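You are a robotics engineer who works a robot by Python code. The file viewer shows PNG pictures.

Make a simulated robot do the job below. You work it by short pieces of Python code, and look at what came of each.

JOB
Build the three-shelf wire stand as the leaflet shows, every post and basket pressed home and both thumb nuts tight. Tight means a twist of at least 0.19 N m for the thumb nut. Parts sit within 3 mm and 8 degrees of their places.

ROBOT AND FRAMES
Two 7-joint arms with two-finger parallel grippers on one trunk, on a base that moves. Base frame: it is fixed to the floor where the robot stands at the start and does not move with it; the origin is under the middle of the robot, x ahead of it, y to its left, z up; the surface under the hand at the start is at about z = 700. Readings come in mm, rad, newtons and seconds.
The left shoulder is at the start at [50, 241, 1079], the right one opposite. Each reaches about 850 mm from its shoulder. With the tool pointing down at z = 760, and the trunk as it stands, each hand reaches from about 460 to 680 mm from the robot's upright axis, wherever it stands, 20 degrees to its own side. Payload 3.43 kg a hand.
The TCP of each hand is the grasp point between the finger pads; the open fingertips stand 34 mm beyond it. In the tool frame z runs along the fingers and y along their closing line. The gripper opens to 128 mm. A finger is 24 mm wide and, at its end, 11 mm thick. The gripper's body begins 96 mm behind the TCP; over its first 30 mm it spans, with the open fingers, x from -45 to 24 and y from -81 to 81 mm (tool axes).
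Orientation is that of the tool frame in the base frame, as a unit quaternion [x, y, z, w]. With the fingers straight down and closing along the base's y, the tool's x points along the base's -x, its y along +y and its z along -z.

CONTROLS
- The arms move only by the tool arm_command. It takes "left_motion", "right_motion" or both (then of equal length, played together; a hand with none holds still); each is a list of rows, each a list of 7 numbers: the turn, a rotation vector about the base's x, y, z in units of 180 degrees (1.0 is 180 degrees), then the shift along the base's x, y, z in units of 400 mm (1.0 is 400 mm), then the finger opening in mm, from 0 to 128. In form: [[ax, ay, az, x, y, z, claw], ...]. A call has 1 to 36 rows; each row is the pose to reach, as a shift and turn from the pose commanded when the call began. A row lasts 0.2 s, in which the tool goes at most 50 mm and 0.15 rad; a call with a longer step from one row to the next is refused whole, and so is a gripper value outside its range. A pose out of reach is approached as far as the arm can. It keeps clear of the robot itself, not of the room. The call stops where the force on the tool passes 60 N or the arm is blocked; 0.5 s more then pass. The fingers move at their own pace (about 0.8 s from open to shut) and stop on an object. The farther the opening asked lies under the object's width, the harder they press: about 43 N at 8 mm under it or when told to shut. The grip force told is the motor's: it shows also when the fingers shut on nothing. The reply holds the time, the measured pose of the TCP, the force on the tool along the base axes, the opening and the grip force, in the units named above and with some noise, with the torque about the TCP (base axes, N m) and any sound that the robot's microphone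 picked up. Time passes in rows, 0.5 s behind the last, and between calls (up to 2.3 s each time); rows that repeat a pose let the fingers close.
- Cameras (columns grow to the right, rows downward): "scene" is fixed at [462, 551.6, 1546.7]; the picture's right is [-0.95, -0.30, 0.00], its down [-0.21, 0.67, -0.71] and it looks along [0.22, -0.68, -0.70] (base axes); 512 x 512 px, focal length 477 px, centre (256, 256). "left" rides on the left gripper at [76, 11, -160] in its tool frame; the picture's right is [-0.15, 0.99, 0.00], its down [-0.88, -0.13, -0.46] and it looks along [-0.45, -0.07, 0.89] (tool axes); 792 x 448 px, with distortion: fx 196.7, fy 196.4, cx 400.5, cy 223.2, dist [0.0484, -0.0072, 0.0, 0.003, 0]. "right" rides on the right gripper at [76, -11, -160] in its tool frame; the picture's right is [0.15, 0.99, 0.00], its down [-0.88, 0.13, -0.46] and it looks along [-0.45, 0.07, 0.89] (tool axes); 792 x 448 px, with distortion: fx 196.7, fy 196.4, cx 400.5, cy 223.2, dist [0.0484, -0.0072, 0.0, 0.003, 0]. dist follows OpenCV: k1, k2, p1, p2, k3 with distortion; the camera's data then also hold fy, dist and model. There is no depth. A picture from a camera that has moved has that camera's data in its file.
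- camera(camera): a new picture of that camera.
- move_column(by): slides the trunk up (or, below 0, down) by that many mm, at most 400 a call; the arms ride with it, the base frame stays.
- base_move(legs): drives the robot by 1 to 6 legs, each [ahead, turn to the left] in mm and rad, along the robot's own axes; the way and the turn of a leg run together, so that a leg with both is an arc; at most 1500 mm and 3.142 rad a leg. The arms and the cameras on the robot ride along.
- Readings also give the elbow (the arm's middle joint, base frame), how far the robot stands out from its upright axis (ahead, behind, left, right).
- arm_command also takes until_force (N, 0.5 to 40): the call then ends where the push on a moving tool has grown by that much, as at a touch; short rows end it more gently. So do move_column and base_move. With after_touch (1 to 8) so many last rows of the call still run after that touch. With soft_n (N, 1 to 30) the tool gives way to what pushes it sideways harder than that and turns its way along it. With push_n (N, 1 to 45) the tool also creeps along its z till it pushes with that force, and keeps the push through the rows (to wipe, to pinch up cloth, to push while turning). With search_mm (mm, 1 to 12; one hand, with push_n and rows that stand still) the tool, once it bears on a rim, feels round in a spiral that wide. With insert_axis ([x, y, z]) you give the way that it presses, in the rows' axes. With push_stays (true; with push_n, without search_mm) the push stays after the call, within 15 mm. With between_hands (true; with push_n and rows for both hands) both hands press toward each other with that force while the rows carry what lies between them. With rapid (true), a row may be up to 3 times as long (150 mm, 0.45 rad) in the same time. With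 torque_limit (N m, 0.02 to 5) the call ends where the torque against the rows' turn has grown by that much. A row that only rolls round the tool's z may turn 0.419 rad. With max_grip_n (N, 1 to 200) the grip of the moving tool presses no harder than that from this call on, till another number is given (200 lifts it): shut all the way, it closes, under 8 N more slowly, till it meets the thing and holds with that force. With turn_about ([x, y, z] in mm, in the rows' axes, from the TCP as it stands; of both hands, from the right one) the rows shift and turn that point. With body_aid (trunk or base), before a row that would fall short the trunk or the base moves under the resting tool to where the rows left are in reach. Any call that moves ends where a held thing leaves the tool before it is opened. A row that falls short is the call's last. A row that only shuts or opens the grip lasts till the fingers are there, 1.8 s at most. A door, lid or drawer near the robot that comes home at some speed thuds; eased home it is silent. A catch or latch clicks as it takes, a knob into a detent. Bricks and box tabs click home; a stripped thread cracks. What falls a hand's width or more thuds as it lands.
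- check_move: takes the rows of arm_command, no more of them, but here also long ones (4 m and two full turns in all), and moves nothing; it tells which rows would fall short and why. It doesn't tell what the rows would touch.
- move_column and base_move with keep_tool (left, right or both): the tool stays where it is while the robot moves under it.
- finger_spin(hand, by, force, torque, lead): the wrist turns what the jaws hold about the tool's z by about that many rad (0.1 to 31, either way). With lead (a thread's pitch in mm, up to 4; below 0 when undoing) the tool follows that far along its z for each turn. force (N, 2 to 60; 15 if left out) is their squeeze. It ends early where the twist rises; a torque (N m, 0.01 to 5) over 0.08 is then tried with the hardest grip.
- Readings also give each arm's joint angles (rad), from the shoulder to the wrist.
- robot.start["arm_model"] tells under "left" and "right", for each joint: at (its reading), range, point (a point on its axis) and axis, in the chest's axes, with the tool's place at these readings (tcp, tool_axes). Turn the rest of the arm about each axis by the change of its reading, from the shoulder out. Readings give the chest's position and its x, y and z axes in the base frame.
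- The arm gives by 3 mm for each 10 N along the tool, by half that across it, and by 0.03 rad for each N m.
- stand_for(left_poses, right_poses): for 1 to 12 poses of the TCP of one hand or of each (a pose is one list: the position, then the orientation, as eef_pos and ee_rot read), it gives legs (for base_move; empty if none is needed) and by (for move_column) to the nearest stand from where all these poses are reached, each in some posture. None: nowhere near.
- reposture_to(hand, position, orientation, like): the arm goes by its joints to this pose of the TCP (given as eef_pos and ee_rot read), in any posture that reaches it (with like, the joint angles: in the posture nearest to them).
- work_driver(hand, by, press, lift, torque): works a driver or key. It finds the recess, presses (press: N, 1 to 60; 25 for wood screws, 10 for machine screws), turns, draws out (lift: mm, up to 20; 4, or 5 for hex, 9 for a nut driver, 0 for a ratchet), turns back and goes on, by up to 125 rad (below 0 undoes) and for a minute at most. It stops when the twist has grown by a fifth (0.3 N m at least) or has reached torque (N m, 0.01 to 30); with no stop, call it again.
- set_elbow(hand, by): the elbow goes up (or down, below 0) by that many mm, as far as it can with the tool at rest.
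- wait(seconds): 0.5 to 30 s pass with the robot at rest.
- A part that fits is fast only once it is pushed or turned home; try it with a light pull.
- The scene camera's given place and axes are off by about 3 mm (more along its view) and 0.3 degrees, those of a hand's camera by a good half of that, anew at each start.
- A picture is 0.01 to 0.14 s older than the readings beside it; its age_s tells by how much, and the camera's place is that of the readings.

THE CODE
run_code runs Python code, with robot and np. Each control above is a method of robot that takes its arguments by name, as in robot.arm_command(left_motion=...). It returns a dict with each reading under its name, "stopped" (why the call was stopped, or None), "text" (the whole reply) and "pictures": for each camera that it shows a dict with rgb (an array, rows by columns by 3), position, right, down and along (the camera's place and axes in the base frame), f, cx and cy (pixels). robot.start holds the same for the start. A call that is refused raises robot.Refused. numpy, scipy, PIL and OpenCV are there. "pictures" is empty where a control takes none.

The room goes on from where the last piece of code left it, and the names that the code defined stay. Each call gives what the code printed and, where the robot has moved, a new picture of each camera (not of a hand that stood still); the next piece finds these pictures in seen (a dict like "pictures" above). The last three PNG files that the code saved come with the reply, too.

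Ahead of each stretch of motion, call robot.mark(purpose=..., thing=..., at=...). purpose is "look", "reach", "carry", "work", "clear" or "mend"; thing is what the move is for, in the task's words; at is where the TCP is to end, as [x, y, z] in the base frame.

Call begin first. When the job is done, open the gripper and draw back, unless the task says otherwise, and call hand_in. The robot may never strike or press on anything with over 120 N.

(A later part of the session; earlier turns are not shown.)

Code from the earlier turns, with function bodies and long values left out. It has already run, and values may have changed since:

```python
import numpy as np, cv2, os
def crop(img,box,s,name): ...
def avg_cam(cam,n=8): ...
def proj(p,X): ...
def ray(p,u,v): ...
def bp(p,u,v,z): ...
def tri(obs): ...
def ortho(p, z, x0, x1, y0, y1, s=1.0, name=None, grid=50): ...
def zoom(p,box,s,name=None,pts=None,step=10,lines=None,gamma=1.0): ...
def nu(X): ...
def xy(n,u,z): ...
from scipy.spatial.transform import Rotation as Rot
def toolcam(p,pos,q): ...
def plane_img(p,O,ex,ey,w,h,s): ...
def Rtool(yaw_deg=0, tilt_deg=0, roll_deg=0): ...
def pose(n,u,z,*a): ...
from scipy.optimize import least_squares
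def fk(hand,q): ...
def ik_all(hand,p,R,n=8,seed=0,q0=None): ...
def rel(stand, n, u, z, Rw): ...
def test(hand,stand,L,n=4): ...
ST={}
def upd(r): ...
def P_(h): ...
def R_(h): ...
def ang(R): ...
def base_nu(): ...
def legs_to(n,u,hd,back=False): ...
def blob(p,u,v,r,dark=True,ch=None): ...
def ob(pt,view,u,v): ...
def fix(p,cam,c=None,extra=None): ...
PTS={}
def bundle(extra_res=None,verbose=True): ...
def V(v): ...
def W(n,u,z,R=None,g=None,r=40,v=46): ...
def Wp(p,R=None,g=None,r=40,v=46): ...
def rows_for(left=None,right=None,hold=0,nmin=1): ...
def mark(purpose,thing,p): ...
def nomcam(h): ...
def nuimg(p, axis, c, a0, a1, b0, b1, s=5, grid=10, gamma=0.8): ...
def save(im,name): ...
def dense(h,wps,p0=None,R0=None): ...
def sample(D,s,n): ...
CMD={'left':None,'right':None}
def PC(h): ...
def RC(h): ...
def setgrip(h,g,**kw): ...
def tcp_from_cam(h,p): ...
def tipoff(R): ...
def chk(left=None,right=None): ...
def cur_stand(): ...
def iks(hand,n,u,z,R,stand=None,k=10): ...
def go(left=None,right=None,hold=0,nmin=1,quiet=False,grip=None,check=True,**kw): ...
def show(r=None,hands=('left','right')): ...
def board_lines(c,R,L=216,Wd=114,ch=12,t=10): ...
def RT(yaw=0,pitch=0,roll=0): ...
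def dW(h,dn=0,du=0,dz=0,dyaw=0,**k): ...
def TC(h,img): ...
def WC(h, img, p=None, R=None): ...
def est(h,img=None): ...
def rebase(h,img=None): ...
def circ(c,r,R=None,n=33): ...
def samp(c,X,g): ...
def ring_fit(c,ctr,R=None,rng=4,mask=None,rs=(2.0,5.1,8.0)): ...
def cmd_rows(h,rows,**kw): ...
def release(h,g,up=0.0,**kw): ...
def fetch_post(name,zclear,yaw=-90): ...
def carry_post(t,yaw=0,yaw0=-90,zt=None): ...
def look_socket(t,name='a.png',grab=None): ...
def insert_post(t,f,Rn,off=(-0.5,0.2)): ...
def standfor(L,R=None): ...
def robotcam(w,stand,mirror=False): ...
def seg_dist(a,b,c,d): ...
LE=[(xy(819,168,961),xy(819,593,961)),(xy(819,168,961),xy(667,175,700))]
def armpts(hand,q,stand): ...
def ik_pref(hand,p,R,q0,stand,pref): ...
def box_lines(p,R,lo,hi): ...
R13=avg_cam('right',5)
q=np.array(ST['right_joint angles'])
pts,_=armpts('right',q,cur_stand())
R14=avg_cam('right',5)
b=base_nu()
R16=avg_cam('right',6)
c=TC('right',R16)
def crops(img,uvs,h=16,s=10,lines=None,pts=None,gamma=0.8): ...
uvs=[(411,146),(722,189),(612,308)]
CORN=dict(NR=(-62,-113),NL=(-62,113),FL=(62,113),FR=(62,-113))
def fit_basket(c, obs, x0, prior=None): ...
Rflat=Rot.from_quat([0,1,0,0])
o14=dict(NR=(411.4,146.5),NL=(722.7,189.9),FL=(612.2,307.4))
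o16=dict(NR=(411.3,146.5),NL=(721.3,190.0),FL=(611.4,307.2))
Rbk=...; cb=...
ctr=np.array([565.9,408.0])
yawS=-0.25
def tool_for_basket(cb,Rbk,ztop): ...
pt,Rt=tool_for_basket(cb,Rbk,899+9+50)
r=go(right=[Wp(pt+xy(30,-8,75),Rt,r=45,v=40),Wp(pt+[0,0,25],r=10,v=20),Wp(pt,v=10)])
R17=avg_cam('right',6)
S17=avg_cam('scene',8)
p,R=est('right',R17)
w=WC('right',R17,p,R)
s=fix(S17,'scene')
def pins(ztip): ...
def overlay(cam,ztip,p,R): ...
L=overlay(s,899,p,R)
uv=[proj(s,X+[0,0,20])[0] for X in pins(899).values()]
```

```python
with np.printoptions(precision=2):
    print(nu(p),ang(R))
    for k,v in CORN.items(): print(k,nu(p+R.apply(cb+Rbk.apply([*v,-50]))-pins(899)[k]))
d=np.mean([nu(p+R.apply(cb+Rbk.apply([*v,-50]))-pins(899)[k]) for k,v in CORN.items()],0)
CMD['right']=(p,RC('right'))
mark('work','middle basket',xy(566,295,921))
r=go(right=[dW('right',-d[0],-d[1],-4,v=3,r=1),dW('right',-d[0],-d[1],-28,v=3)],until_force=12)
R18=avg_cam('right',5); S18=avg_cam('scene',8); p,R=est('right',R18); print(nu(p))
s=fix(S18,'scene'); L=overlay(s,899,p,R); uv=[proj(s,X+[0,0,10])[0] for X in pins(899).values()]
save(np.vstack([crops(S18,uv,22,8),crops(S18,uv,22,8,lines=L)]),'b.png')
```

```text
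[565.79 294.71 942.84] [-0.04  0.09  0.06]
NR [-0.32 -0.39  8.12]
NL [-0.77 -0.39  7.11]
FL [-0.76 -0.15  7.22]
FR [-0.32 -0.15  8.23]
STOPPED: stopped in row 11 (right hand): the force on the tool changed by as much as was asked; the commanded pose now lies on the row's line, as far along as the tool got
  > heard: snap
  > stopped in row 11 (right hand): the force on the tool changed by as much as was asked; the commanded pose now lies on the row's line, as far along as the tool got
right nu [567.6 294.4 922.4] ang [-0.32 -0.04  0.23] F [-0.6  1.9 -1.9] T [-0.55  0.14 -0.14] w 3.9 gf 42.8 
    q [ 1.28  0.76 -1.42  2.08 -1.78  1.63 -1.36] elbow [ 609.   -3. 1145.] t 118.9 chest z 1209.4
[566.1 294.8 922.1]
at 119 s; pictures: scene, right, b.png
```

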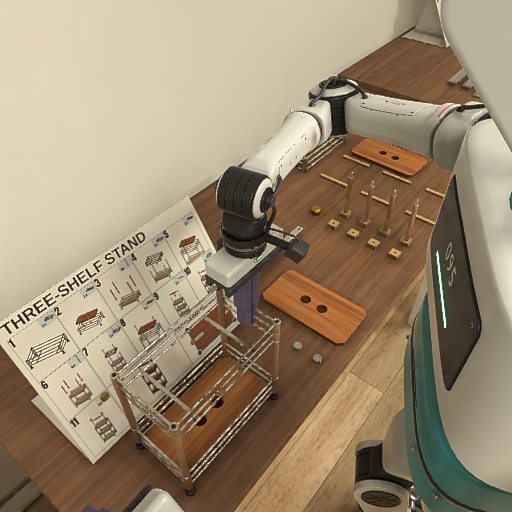

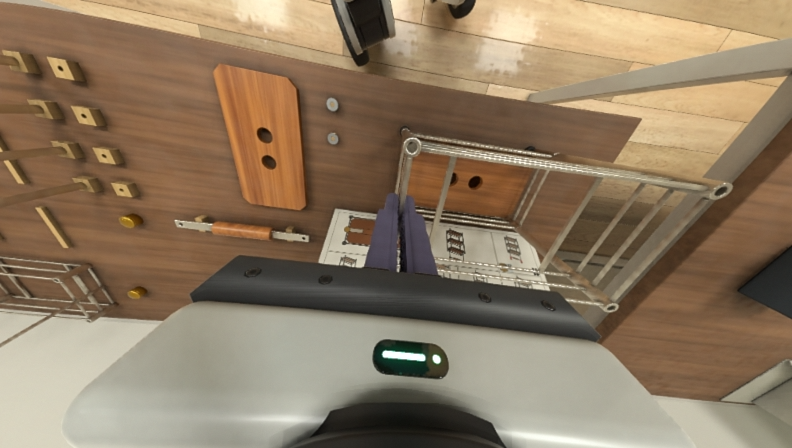

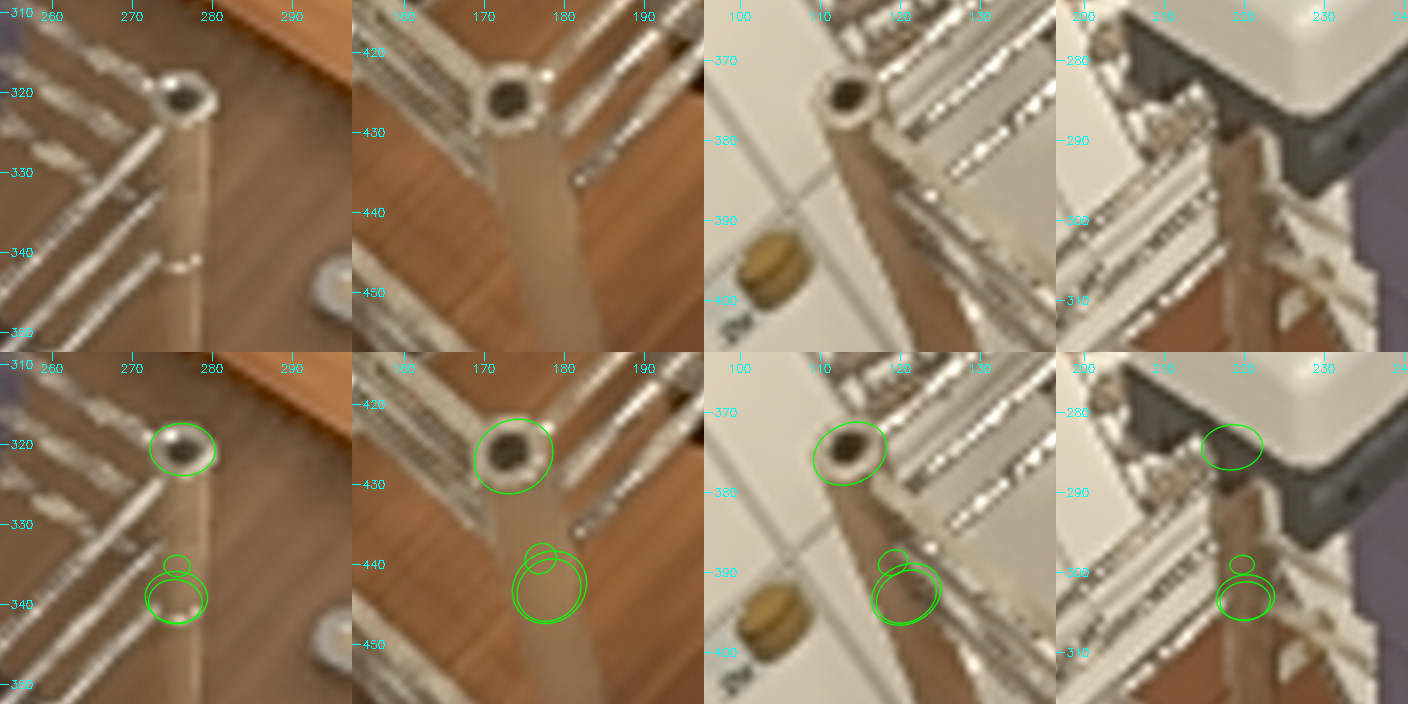

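```python
CMD['right']=(p,RC('right'))
r=go(right=[dW('right',0,0,-13,v=3)],hold=1,until_force=30)
R19=avg_cam('right',5); S19=avg_cam('scene',8); p,R=est('right',R19); print(nu(p))
s=fix(S19,'scene'); L=overlay(s,899,p,R)
save(np.vstack([crops(S18,uv,22,8),crops(S19,uv,22,8)]),'b.png')
uvs=[(411,146),(722,189),(612,308)]
save(np.vstack([crops(R18,uvs,16),crops(R19,uvs,16)]),'a.png')
```

```text
STOPPED: stopped in row 7 (right hand): the force on the tool changed by as much as was asked; the commanded pose now lies on the row's line, as far along as the tool got
  > stopped in row 7 (right hand): the force on the tool changed by as much as was asked; the commanded pose now lies on the row's line, as far along as the tool got
right nu [568.1 294.3 922.4] ang [-0.2  -0.04  0.23] F [-1.  -0.4 -1. ] T [-0.36 -0.2  -0.28] w 3.9 gf 43.0 
    q [ 1.28  0.76 -1.42  2.08 -1.78  1.63 -1.36] elbow [ 609.   -3. 1145.] t 120.9 chest z 1209.2
[566.5 294.7 922.1]
at 121 s; pictures: scene, b.png, a.png
```

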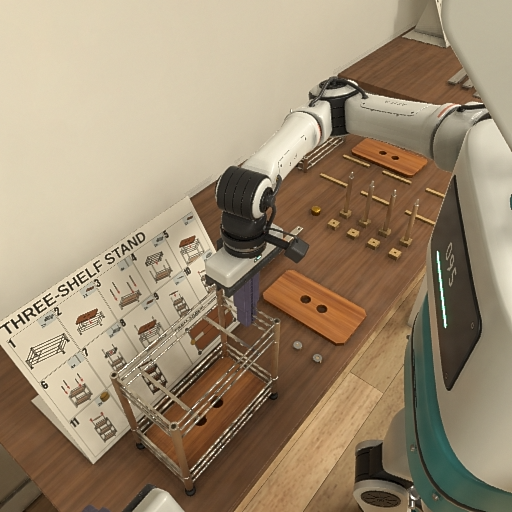

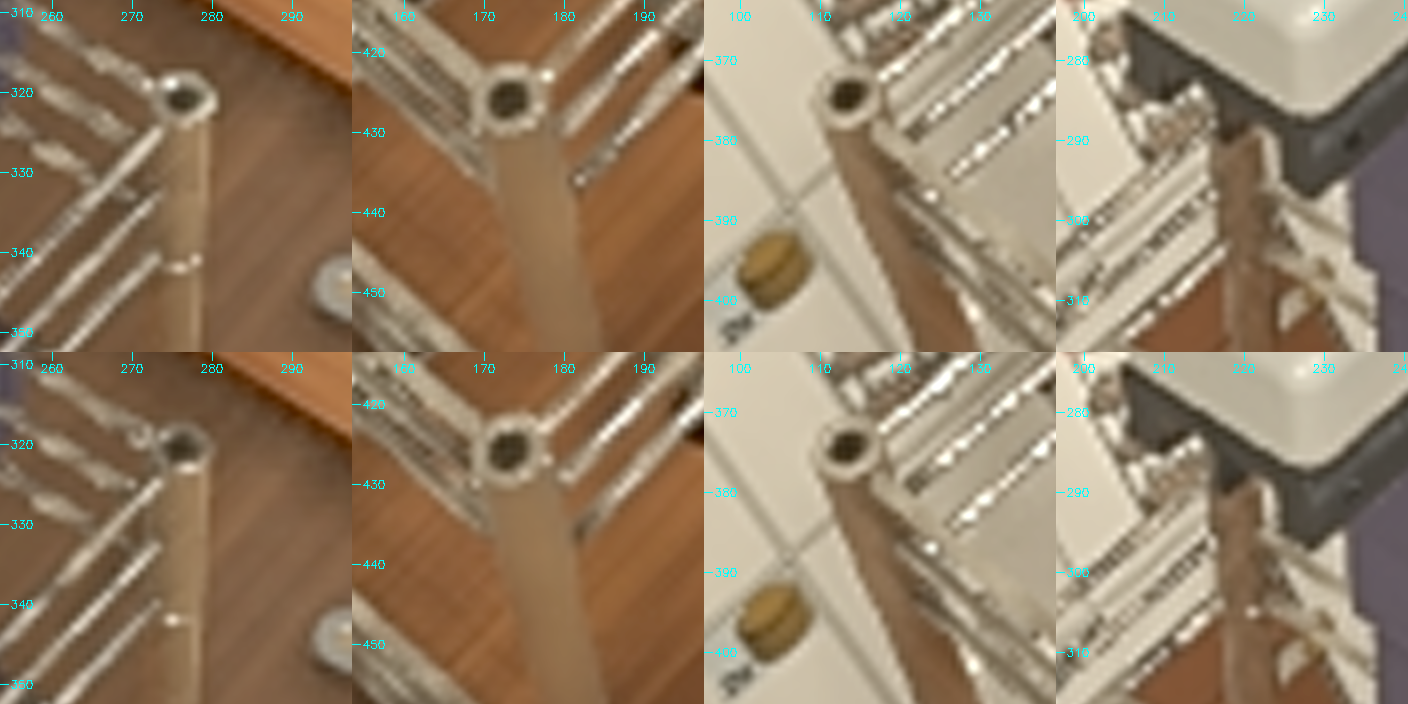

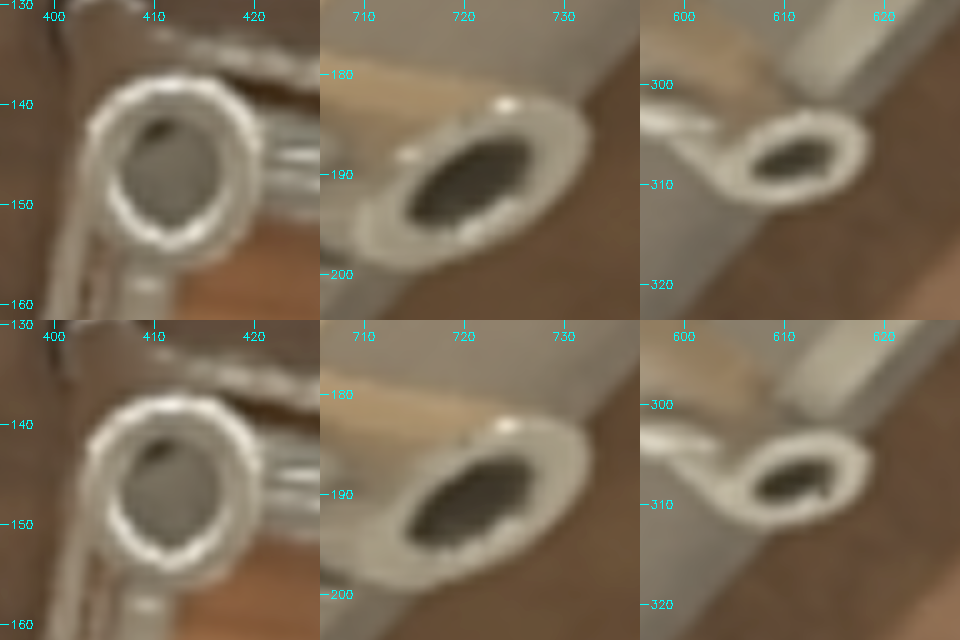

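```python
mark('clear','middle basket',xy(566,295,990))
r=release('right',32)
def board_grasp(ctr_nu,yaw,tilt,ztop=710.8,d=7.0):
    R=Rtool(yaw,tilt); t=np.radians(tilt); fwd=Rtool(yaw).apply([-1,0,0])
    corner=xy(ctr_nu[0],ctr_nu[1],ztop-d)-fwd*d*(1/np.tan(t)-np.tan(t))/2
    return corner-R.apply([11.6,0,34]),R
pg,Rg=board_grasp((566.5,62.5),-90.4,27); print(nu(pg))
p=nu(PC('right'))
mark('reach','board',pg)
r=go(right=[W(p[0],p[1],1000,r=35,v=40),W(575,90,960,Rtool(-60,15),r=90),Wp(pg+[0,0,70],Rg,r=25),Wp(pg+[0,0,20],v=20)])
R20=avg_cam('right',5); S20=avg_cam('scene',8); p,R=est('right',R20); w=WC('right',R20,p,R)
for k in ('b2near','b2far'):
    uv=proj(w,PTS[k])[0]; c_,cc=blob(R20,uv[0],uv[1],17,ch=[1,0,0]); q=np.array([bp(w,a,b,710.8) for a,b in cc]); print(k,nu((q.min(0)+q.max(0))/2),nu(PTS[k]))
print(nu(p),ang(R))
zoom(R20,(350,150,450,230),8,'a.png',gamma=.8)
s=fix(S20,'scene')
for k,v in CORN.items():
    X=ring_fit(s,xy(ctr[0],ctr[1],936)+RT(yawS).apply([*v,0]),RT(),rng=2.5); print(k,nu(X))
```

```text
right nu [566.6 292.5 922.1] ang [-0.2  -0.04  0.23] F [-0.8 -0.3 -0.5] T [-0.    0.01  0.01] w 31.6 gf 0.2 
    q [ 1.28  0.76 -1.42  2.08 -1.78  1.63 -1.36] elbow [ 610.   -3. 1144.] t 123.0 chest z 1209.5
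[566.6  72.7 739.4]
right nu [566.9  74.6 757.5] ang [-90.41  26.9   -0.16] F [-0.3  0.7 -1.2] T [-0.03 -0.01 -0.01] w 31.6 gf 0.0 
    q [ 0.91  1.01 -1.64  1.98 -2.16  1.63  0.03] elbow [ 560.  -90. 1096.] t 126.9 chest z 1209.5
b2near [542.   53.4 710.8] [544.7  62.4 711.7]
b2far [592.5  53.7 710.8] [588.5  62.2 711.7]
[566.5  74.7 757. ] [-90.3  26.9  -0.1]
NR [504.4 294.9 936. ]
NL [505.  520.8 936. ]
FL [629.7 520.1 936. ]
FR [628.6 294.  936. ]
at 127 s; pictures: scene, right, a.png
```

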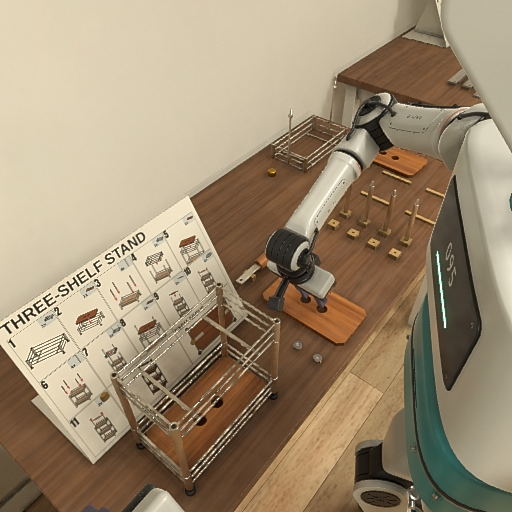

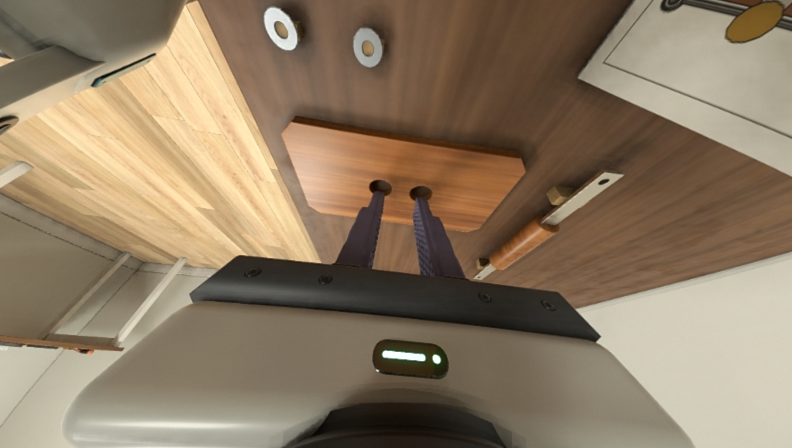

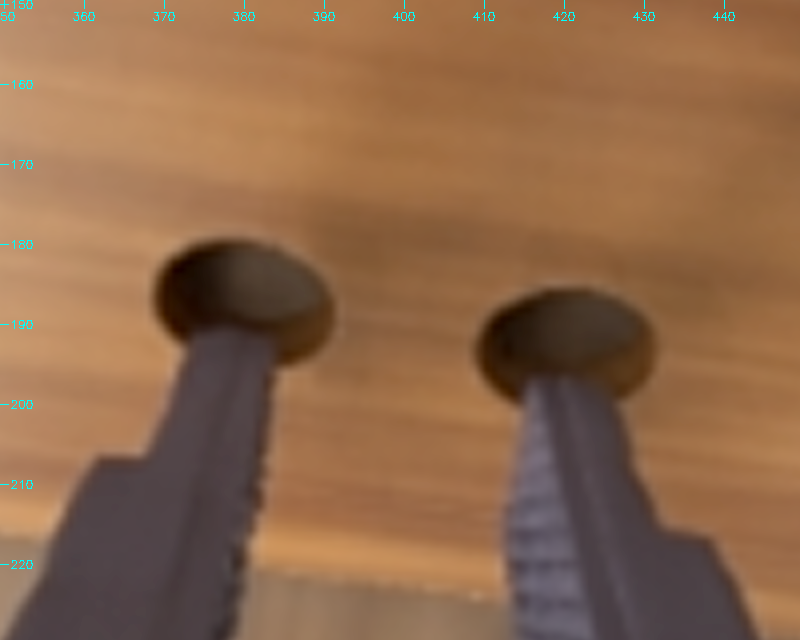

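```python
h1=nu(bp(w,380.1,187.3,710.8)); h2=nu(bp(w,420.3,193.2,710.8)); cc=(h1+h2)/2; print(h1,h2)
CMD['right']=(p,RC('right'))
pg,Rg=board_grasp(cc,-90.4,27)
r=go(right=[Wp(pg+[0,0,10],Rg,r=2,v=5),Wp(pg,v=4)],until_force=6)
assert not r['stopped']
r=setgrip('right',0,max_grip_n=30)
R21=avg_cam('right',5); p,R=est('right',R21); print(nu(p),ang(R))
zoom(R21,(260,110,550,270),5,'a.png',gamma=.8,step=20)
```

```text
[544.7  65.  710.8] [588.7  64.4 710.8]
right nu [567.8  74.8 739.6] ang [-90.34  26.92  -0.18] F [ 0.4  0.1 -0.5] T [ 0.02 -0.   -0.02] w 31.6 gf 0.0 
    q [ 0.89  0.98 -1.65  1.93 -2.19  1.6   0.02] elbow [ 558.  -85. 1090.] t 128.4 chest z 1209.5
right nu [567.8  74.8 739.6] ang [-90.34  26.92  -0.18] F [-0.3  1.   0.8] T [-0.04 -0.03 -0.02] w 18.5 gf 28.5 
    q [ 0.89  0.98 -1.65  1.93 -2.19  1.6   0.02] elbow [ 558.  -85. 1090.] t 129.6 chest z 1209.5
[567.4  75.  739.5] [-90.2  26.9  -0.2]
at 130 s; pictures: scene, right, a.png
```

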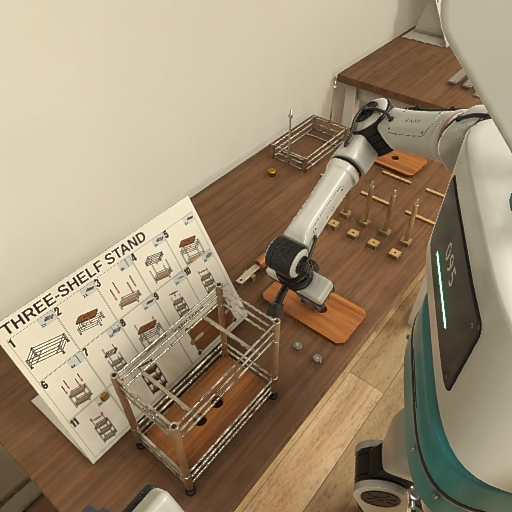

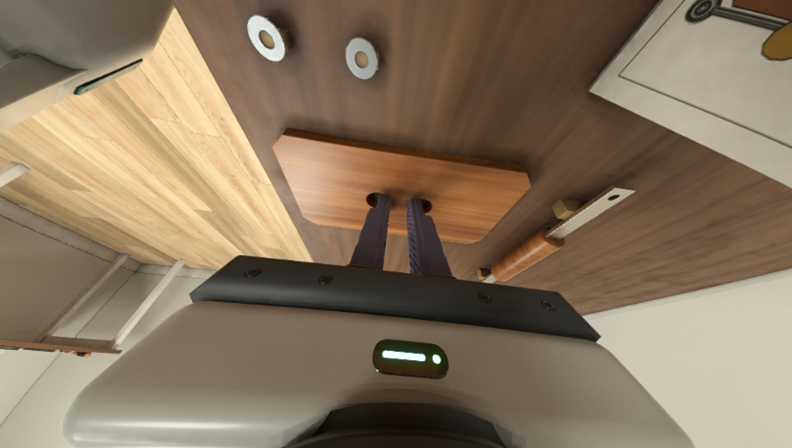

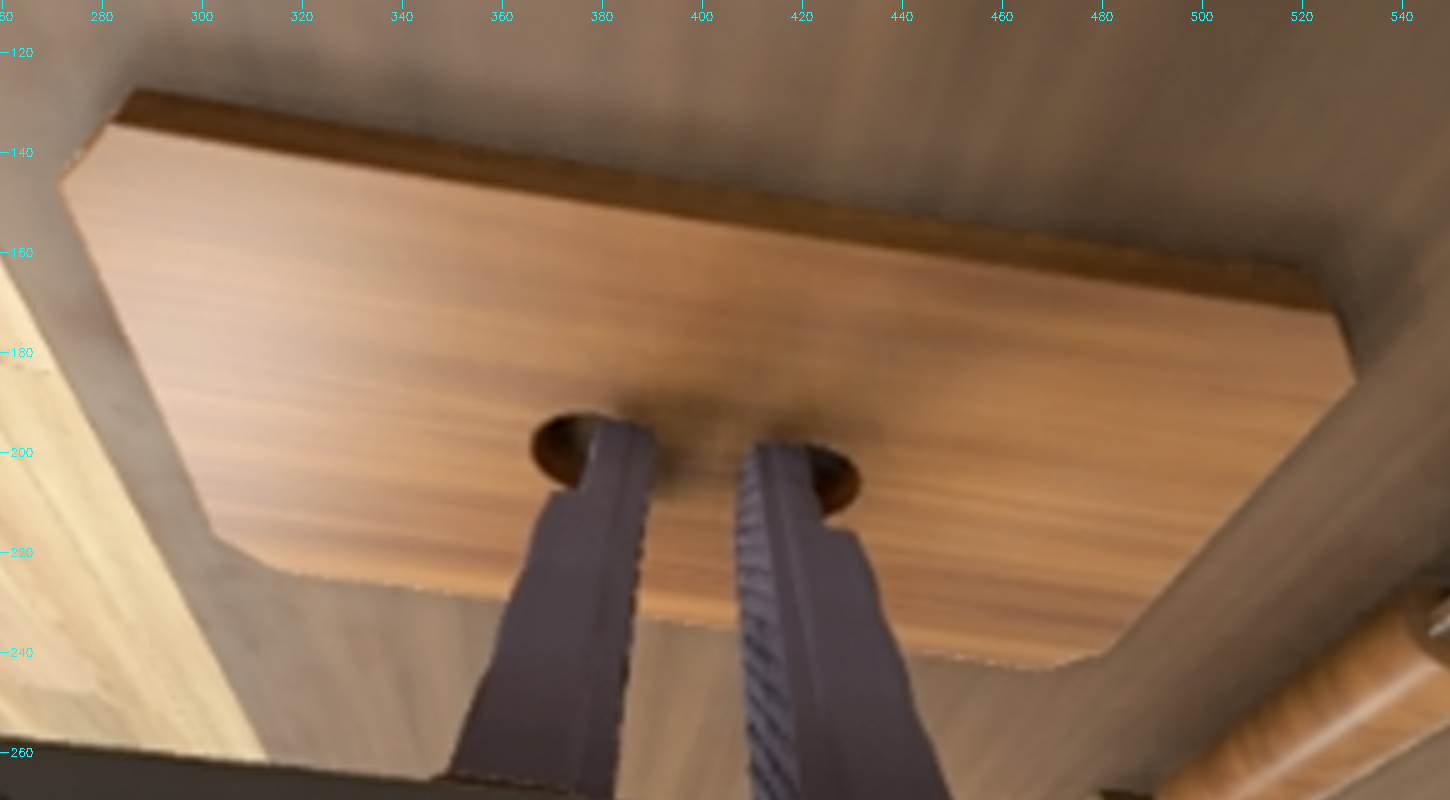

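```python
def fit_board(img,h,R,uvs,dims=None):
    # uvs: dict (side x sign toward camera=-1, y sign, kind) ; board frame = horizontal tool-yaw frame (a forward, b along closing)
    c=TC(h,img); yaw=ang(R)[0]; Rb_=R.inv()*RT(yaw)
    def model(x):
        L,Wd,ch=(x[6:9] if dims is None else dims); Rr=Rb_*Rot.from_rotvec(x[3:6]/1000)
        return Rr,[x[:3]+Rr.apply([a*(Wd/2-(ch if k else 0)),b*(L/2-(0 if k else ch)),0]) for (a,b,k) in uvs]
    x0=np.r_[Rb_.apply([10.2,0,-28.7]),0,0,0,218.5,116.5,12.5]
    def f(x): return np.r_[((proj(c,model(x)[1])-np.array(list(uvs.values())))/0.3).ravel(),(x-x0)/[3,3,1.0,10,10,30,2,2,2]]
    o=least_squares(f,x0); Rr=model(o.x)[0]
    with np.printoptions(precision=2): print('board in yaw frame',Rb_.inv().apply(o.x[:3]),'rot deg',o.x[3:6]*0.0573,'dims',o.x[6:],'res',np.abs(o.fun[:-9]*0.3).max())
    return o.x[:3],Rr
uvb={(-1,-1,0):(281.5,134.3),(-1,-1,1):(271.5,146),(1,-1,1):(302.3,216.3),(1,-1,0):(315,223.8),(-1,1,0):(526.2,172),(-1,1,1):(530.7,186),(1,1,1):(481,240),(1,1,0):(468,243.3)}
bc,bR=fit_board(R21,'right',R,uvb)
print('board centre now',nu(p+R.apply(bc)))
Rt=RT(yawS)*bR.inv(); pt=xy(566.3,408.0,936+10+8)-Rt.apply(bc); print(nu(pt),ang(Rt))
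CMD['right']=(p,RC('right')); pn=nu(p)
mark('carry','board',pt)
r=go(right=[W(pn[0],pn[1],770,r=10,v=15),W(pn[0],pn[1]+10,1000,Rtool(-55,27),r=70,v=40),Wp(pt+xy(0,-15,25),Rt,r=25,v=40),Wp(pt,v=12)])
R22=avg_cam('right',5); S22=avg_cam('scene',6); p,R=est('right',R22); w=WC('right',R22,p,R); print(nu(p),ang(R))
for k,v in CORN.items():
    X=ring_fit(w,xy(ctr[0],ctr[1],936)+RT(yawS).apply([*v,0]),RT(),rng=2.5); print(k,nu(X))
print('board centre',nu(p+R.apply(bc)))
L=[proj(w,l) for l in board_lines(p+R.apply(bc),R*bR,218.5,116.5,12.5)]+[proj(w,circ(xy(ctr[0],ctr[1],936)+RT(yawS).apply([*v,0]),6.5)) for v in CORN.values()]
zoom(R22,(240,85,570,265),4.6,'a.png',gamma=.8,step=20,lines=L)
```

```text
board in yaw frame [ 11.44   0.42 -28.24] rot deg [-0.   -0.47 -0.13] dims [218.35 115.45  12.09] res 0.4987042712718903
board centre now [567.8  63.6 711.2]
[555.1 407.6 982.3] [-0.1 26.5 -0.2]
right nu [555.4 406.8 984.1] ang [-0.04 26.48 -0.14] F [-0.4  0.2 -2. ] T [ 0.05  0.04 -0.02] w 18.5 gf 27.4 
    q [ 1.79  0.23 -1.82  1.98 -1.82  1.59 -0.9 ] elbow [ 602.  161. 1272.] t 133.9 chest z 1210.0
[555.2 406.6 983.8] [ 0.  26.5 -0.2]
NR [502.7 295.3 936. ]
NL [504.1 521.2 936. ]
FL [626.1 519.4 936. ]
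FR [629.9 297.3 936. ]
board centre [566.5 407.1 955.4]
at 134 s; pictures: scene, right, a.png
```

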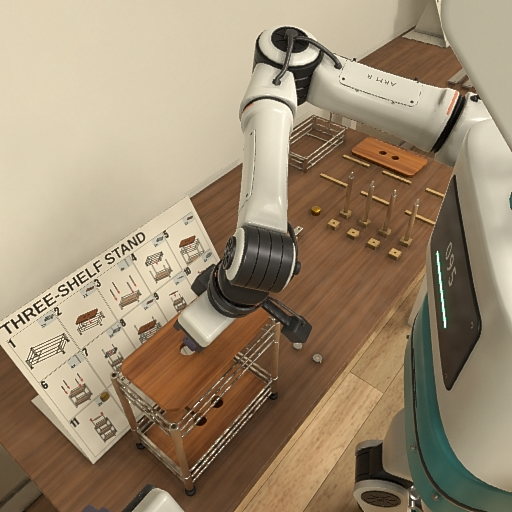

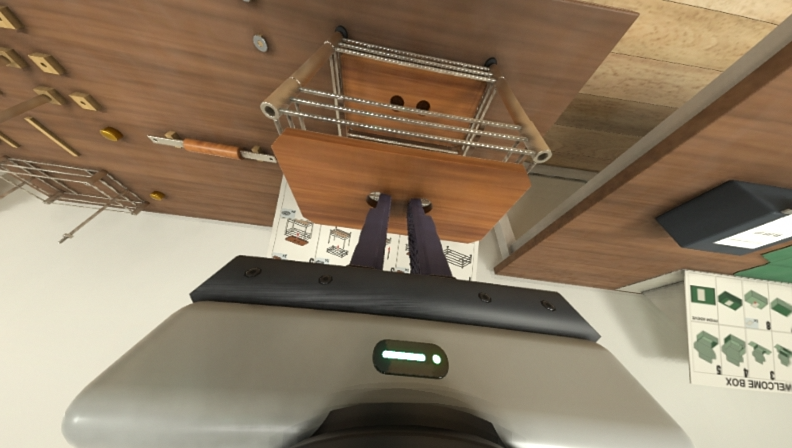

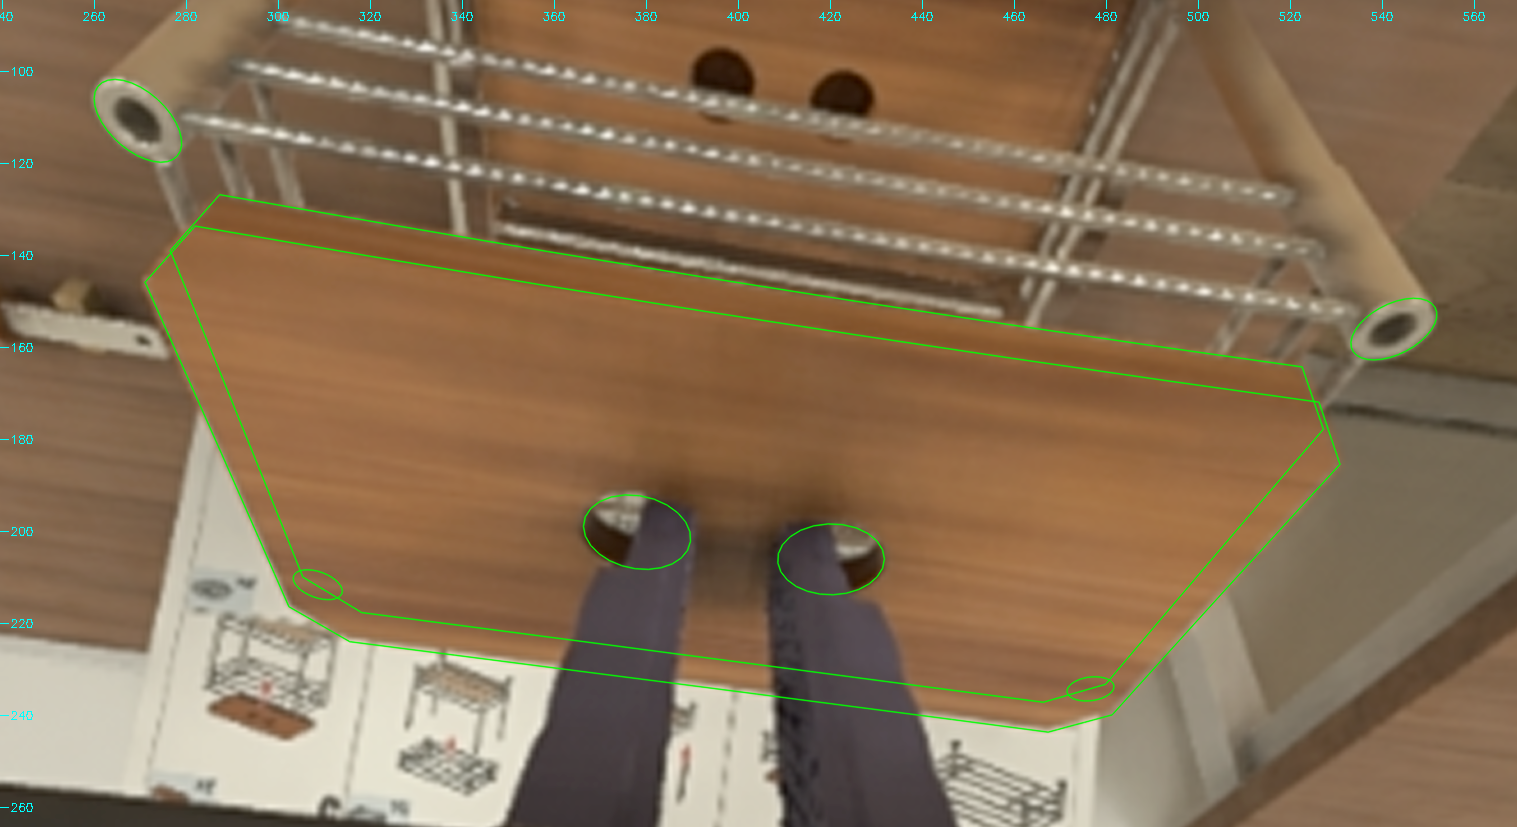

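```python
CMD['right']=(p,RC('right'))
r=go(right=[dW('right',-1,0.8,-6,-0.15,v=5,r=2),dW('right',-1,0.8,-48,-0.15,v=5,r=1),dW('right',-1,0.8,-57,-0.15,v=2.5)],until_force=2.5)
R23=avg_cam('right',4); p,R=est('right',R23); print('board top',nu(p+R.apply(bc)))
zoom(R23,(210,105,600,275),3.8,'a.png',gamma=.8,step=20)
```

```text
STOPPED: stopped in row 14 (right hand): the force on the tool changed by as much as was asked; the commanded pose now lies on the row's line, as far along as the tool got
  > stopped in row 14 (right hand): the force on the tool changed by as much as was asked; the commanded pose now lies on the row's line, as far along as the tool got
right nu [555.2 406.4 931.6] ang [-0.   26.29 -0.31] F [-0.5 -0.5 -1.4] T [-0.01  0.01 -0.03] w 18.5 gf 28.3 
    q [ 1.7   0.2  -1.91  1.95 -1.93  1.53 -0.85] elbow [ 605.  170. 1242.] t 137.2 chest z 1210.0
board top [566.1 406.7 902.9]
at 137 s; pictures: scene, right, a.png
```

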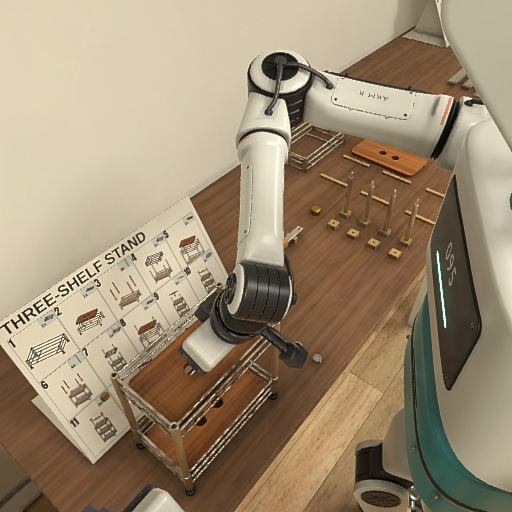

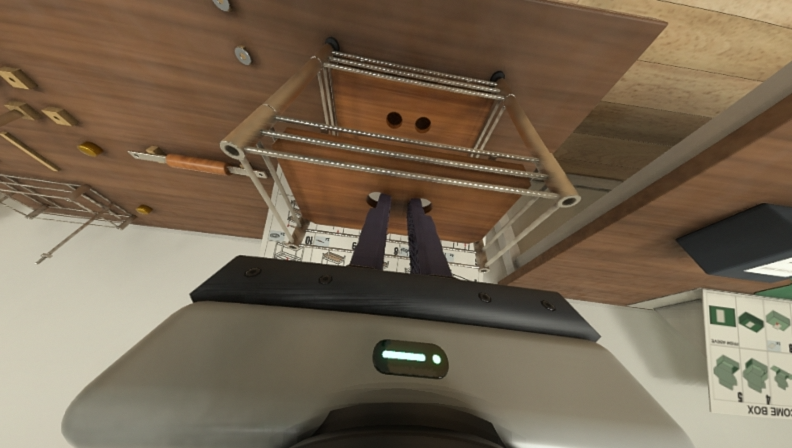

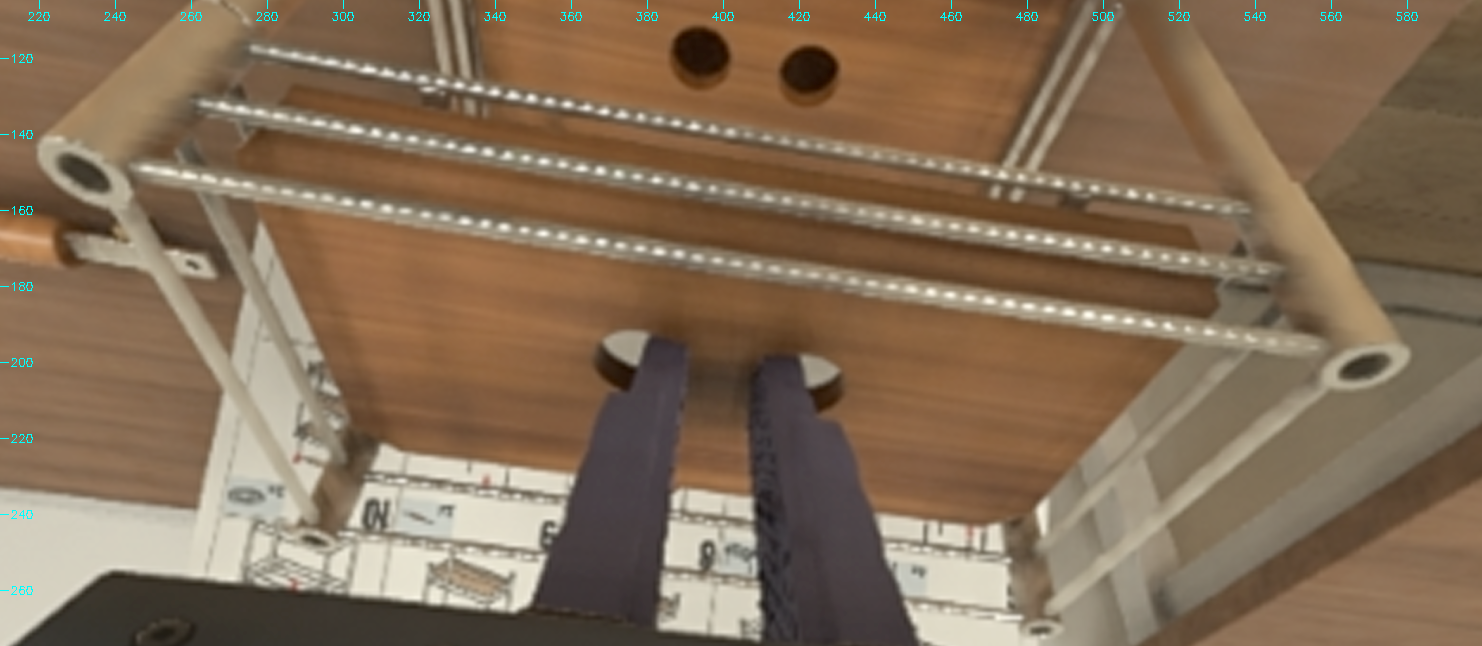

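```python
mark('clear','board',xy(555,406,1010))
r=release('right',29,max_grip_n=200)
SOCK2={k:nu(xy(565.8,408.0,936)+RT(-0.28).apply([*v,0])) for k,v in CORN.items()}
def fetch_post(name,zclear,yaw=-90):
    p=nu(PC('right')); t=nu(PTS['tip'+name])
    mark('reach','post',xy(t[0],t[1],803))
    return go(right=[W(p[0],p[1],zclear+28,r=28,v=40),W(max(590,t[0]-20),100,zclear+5,Rtool(yaw*0.55),r=150),W(t[0],t[1],920,Rtool(yaw),r=35),W(t[0],t[1],860,r=5,v=25),W(t[0],t[1],803,v=22)],grip={'right':0})
def carry_post(t,yaw=0,yaw0=-90,zt=None):
    p=nu(PC('right')); zh=t[2]+102+11; zt=zh+22 if zt is None else zt
    mark('carry','post',xy(t[0],t[1],zh))
    return go(right=[W(p[0],p[1],p[2]+22,r=3,v=14),W(p[0],p[1],p[2]+80,r=50,v=35),W(600,120,zt,Rtool(yaw0*0.5+yaw*0.5),r=110),W(t[0],t[1]-8,zt,Rtool(yaw),r=25),W(t[0],t[1],zh,v=15)])
r=fetch_post('B1',985); G=avg_cam('right',4)
r=carry_post(SOCK2['FL'])
f,Rn,img=look_socket(SOCK2['FL'],grab=G)
```

```text
right nu [555.3 406.4 931.6] ang [-0.09 26.3  -0.4 ] F [-0.4 -0.1  0.9] T [ 0.04 -0.01 -0.04] w 29.1 gf 0.0 
    q [ 1.7   0.2  -1.91  1.95 -1.93  1.53 -0.85] elbow [ 605.  170. 1242.] t 138.0 chest z 1210.0
right nu [ 500.9 -260.5  805.3] ang [-90.35  -0.16  -0.03] F [2.  0.2 1.5] T [ 0.03 -0.11  0.04] w 10.7 gf 43.0 
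    q [ 1.63  2.36 -2.12  1.8  -1.74  1.08 -1.59] elbow [ 232. -236. 1182.] t 143.7 chest z 1207.3
right nu [ 629.6  520.  1050.5] ang [-0.2   0.11  0.02] F [-0.  -0.8 -0.5] T [0.02 0.02 0.03] w 10.7 gf 42.7 
    q [ 1.67  0.   -1.46  0.98 -1.55  1.71 -1.67] elbow [ 576.  229. 1244.] t 148.9 chest z 1207.3
tcp [ 629.23  520.14 1049.99] [-0.14  0.23  0.13] socket in tool: predicted [  1.33   0.29 113.99] seen [  0.33  -0.11 113.99] world [629.35 520.29 936.  ]
at 149 s; pictures: scene, right, a.png
```

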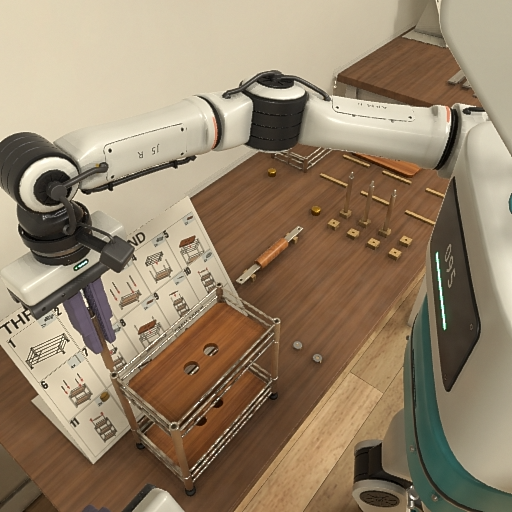

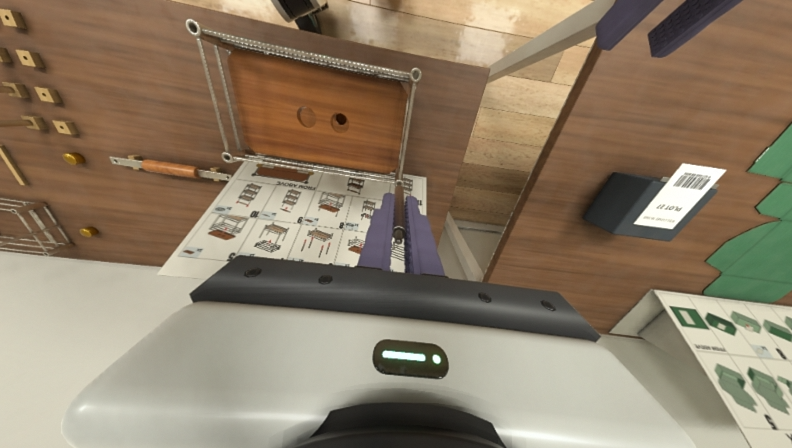

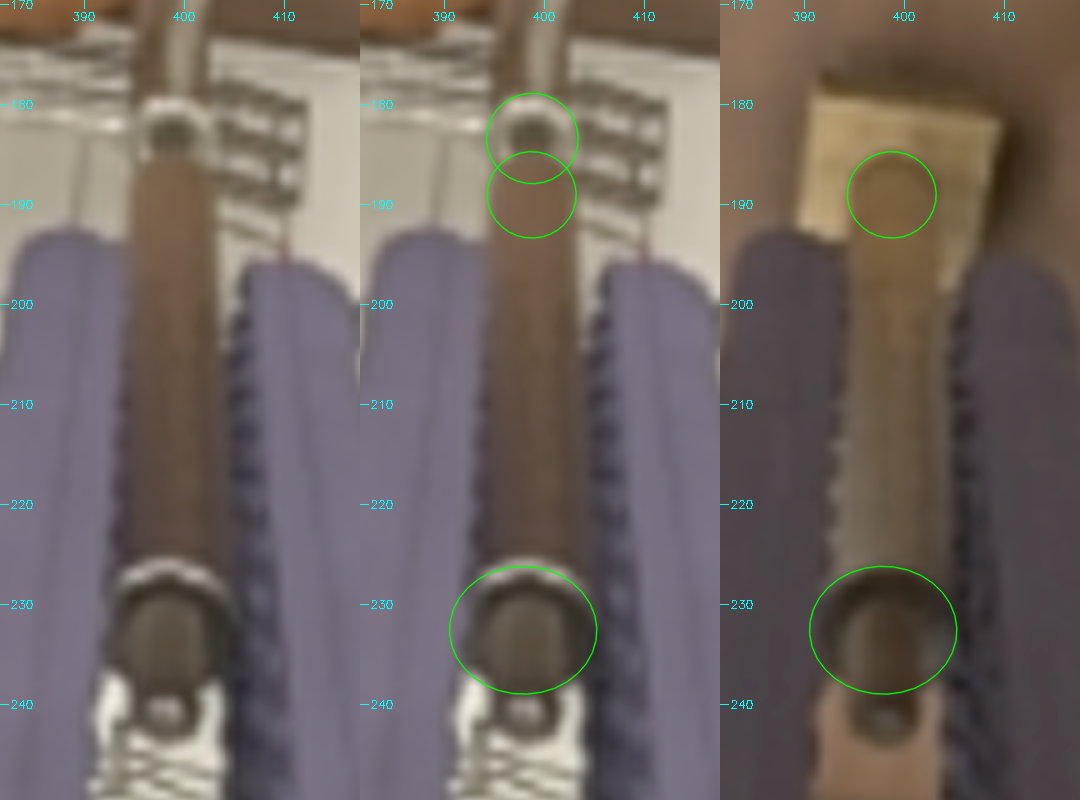

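```python
def insert_post(t,f,Rn,off=(-0.3,0.2)):
    d=nu(Rn.apply([f[0]-off[0],f[1]-off[1],0])); dz=t[2]+88.8-PC('right')[2]
    mark('work','post',xy(t[0],t[1],t[2]+88.8))
    r=go(right=[dW('right',d[0],d[1],-7,v=5,r=2),dW('right',d[0],d[1],dz+3,v=5,r=1),dW('right',d[0],d[1],dz-9,v=3)],until_force=12)
    z=est('right')[0][2]; ok=('snap' in r['text']) and abs(z-t[2]-88.8)<3
    print('depth',round(z-t[2],1),'ok',ok); return ok
def next_post(name,sock):
    global f,Rn,img
    mark('clear','post',PC('right')+[0,0,90])
    release('right',28)
    fetch_post(name,1104); G=avg_cam('right',4)
    carry_post(SOCK2[sock])
    f,Rn,img=look_socket(SOCK2[sock],grab=G)
if insert_post(SOCK2['FL'],f,Rn,off=(0,0.2)): next_post('B2','NL')
```

```text
STOPPED: stopped in row 9 (right hand): the force on the tool changed by as much as was asked; the commanded pose now lies on the row's line, as far along as the tool got
  > heard: snap, pop
  > stopped in row 9 (right hand): the force on the tool changed by as much as was asked; the commanded pose now lies on the row's line, as far along as the tool got
right nu [ 629.1  522.  1025.6] ang [-0.2 -0.   0. ] F [ 1.9 -1.9 -0.4] T [-0.06  0.14  0.  ] w 10.7 gf 43.2 
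    q [ 1.64  0.   -1.48  0.99 -1.56  1.68 -1.67] elbow [ 579.  227. 1231.] t 151.3 chest z 1207.2
depth 88.7 ok True
right nu [ 627.4  521.6 1026.2] ang [-0.2 -0.   0. ] F [-0.6 -0.3  0.3] T [ 0.04 -0.01  0.  ] w 27.9 gf 0.0 
    q [ 1.64  0.   -1.48  0.99 -1.56  1.68 -1.67] elbow [ 576.  226. 1228.] t 152.0 chest z 1207.3
right nu [ 560.8 -260.4  802.7] ang [-89.94   0.13   0.19] F [3.  0.3 1. ] T [ 0.   -0.23 -0.03] w 10.8 gf 43.0 
    q [ 1.75  2.21 -2.16  1.66 -1.73  1.14 -1.57] elbow [ 291. -238. 1165.] t 158.4 chest z 1208.4
right nu [ 505.9  518.7 1049.7] ang [-0.2  -0.13  0.09] F [ 0.3  0.2 -1. ] T [-0.01 -0.    0.01] w 10.8 gf 42.8 
    q [ 1.71 -0.01 -1.5   1.37 -1.45  1.67 -1.27] elbow [ 575.  225. 1252.] t 163.7 chest z 1211.0
tcp [ 505.23  518.72 1049.2 ] [-0.16 -0.15  0.05] socket in tool: predicted [  0.59   2.48 113.2 ] seen [  0.69   2.48 113.2 ] world [504.25 521.3  936.  ]
at 164 s; pictures: scene, right, a.png
```

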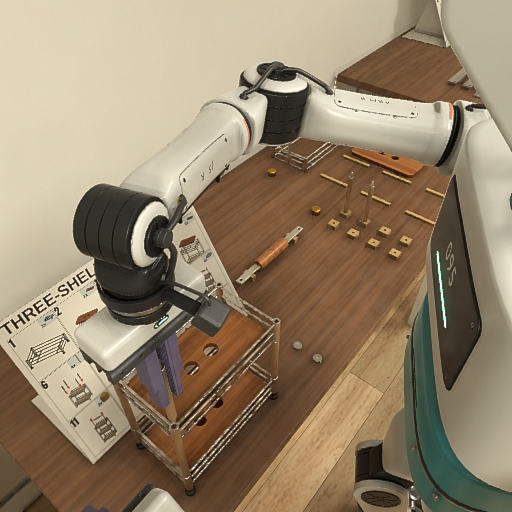

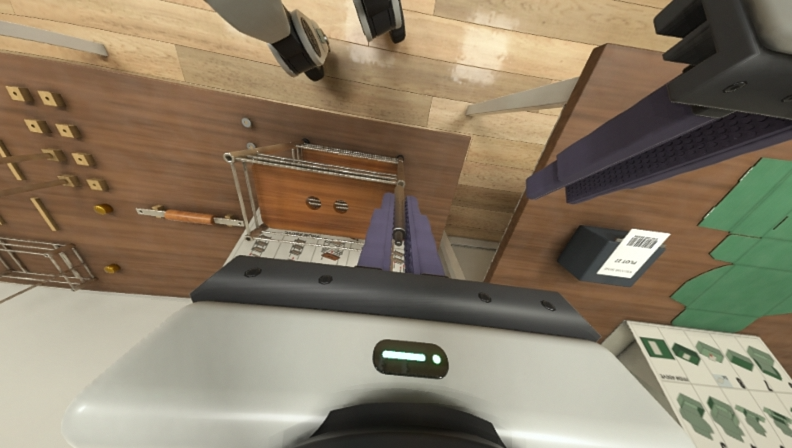

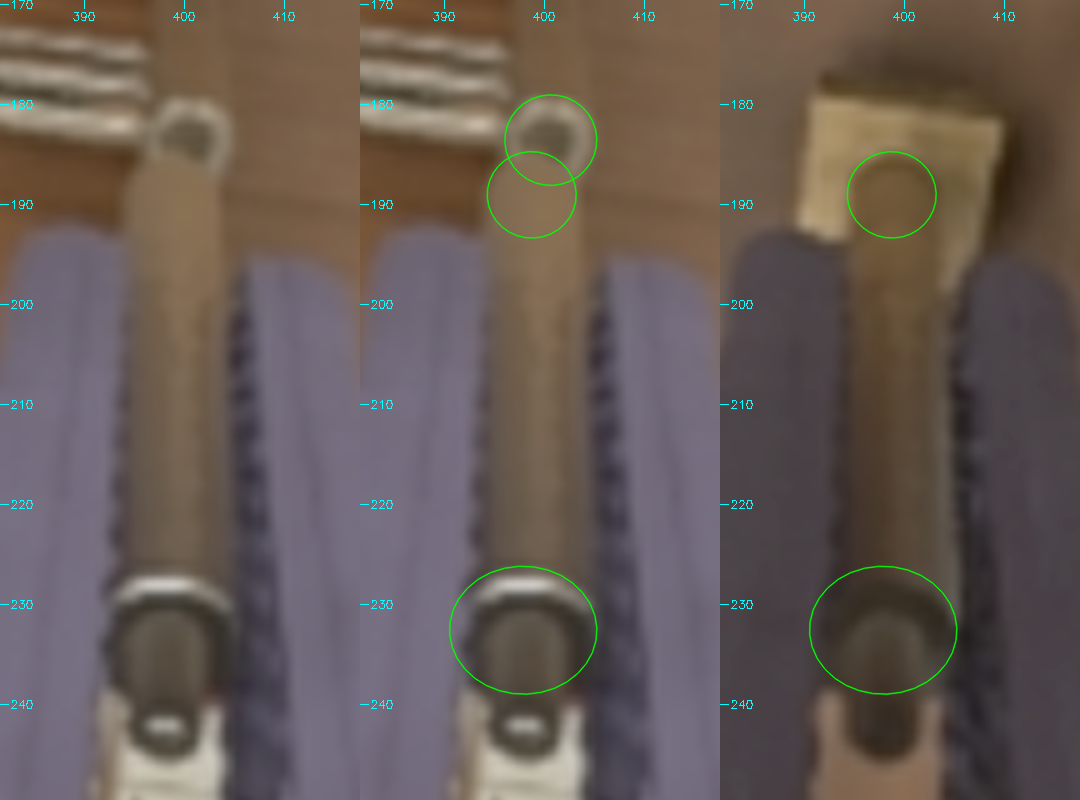

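```python
def insert_post(t,f,Rn,off=(-0.3,0.2),depth=88.8):
    d=nu(Rn.apply([f[0]-off[0],f[1]-off[1],0])); dz=t[2]+depth-PC('right')[2]
    mark('work','post',xy(t[0],t[1],t[2]+depth))
    r1=go(right=[dW('right',d[0],d[1],-7,v=5,r=2),dW('right',d[0],d[1],dz+5,v=5)],until_force=6)
    z=est('right')[0][2]
    if z>t[2]+depth+8: print('stuck high',z); return False
    r=go(right=[dW('right',0,0,t[2]+depth-7.5-PC('right')[2],v=4)],hold=1)
    z=est('right')[0][2]; txt=r1['text']+r['text']; ok=('snap' in txt) and ('pop' not in txt) and abs(z-t[2]-depth)<3
    print('depth',round(z-t[2],1),'ok',ok); return ok
ok=insert_post(SOCK2['NL'],f,Rn,off=(-0.6,0.2),depth=88)
```

```text
> heard: snap
right nu [ 504.4  522.1 1028.8] ang [-0.32 -0.    0.  ] F [ 0.4 -0.2  0.1] T [-0.03 -0.02  0.  ] w 10.8 gf 43.0 
    q [ 1.68 -0.01 -1.52  1.37 -1.47  1.63 -1.26] elbow [ 577.  227. 1246.] t 165.2 chest z 1211.0
  > heard: snap, pop
right nu [ 505.9  522.1 1022.7] ang [-0.32  0.11  0.02] F [ 1.1 -3.4 14.9] T [-0.2  -0.1  -0.02] w 10.8 gf 42.8 
    q [ 1.67 -0.02 -1.53  1.37 -1.48  1.63 -1.26] elbow [ 577.  230. 1242.] t 166.5 chest z 1210.7
depth 87.2 ok False
at 167 s; pictures: scene, right
```

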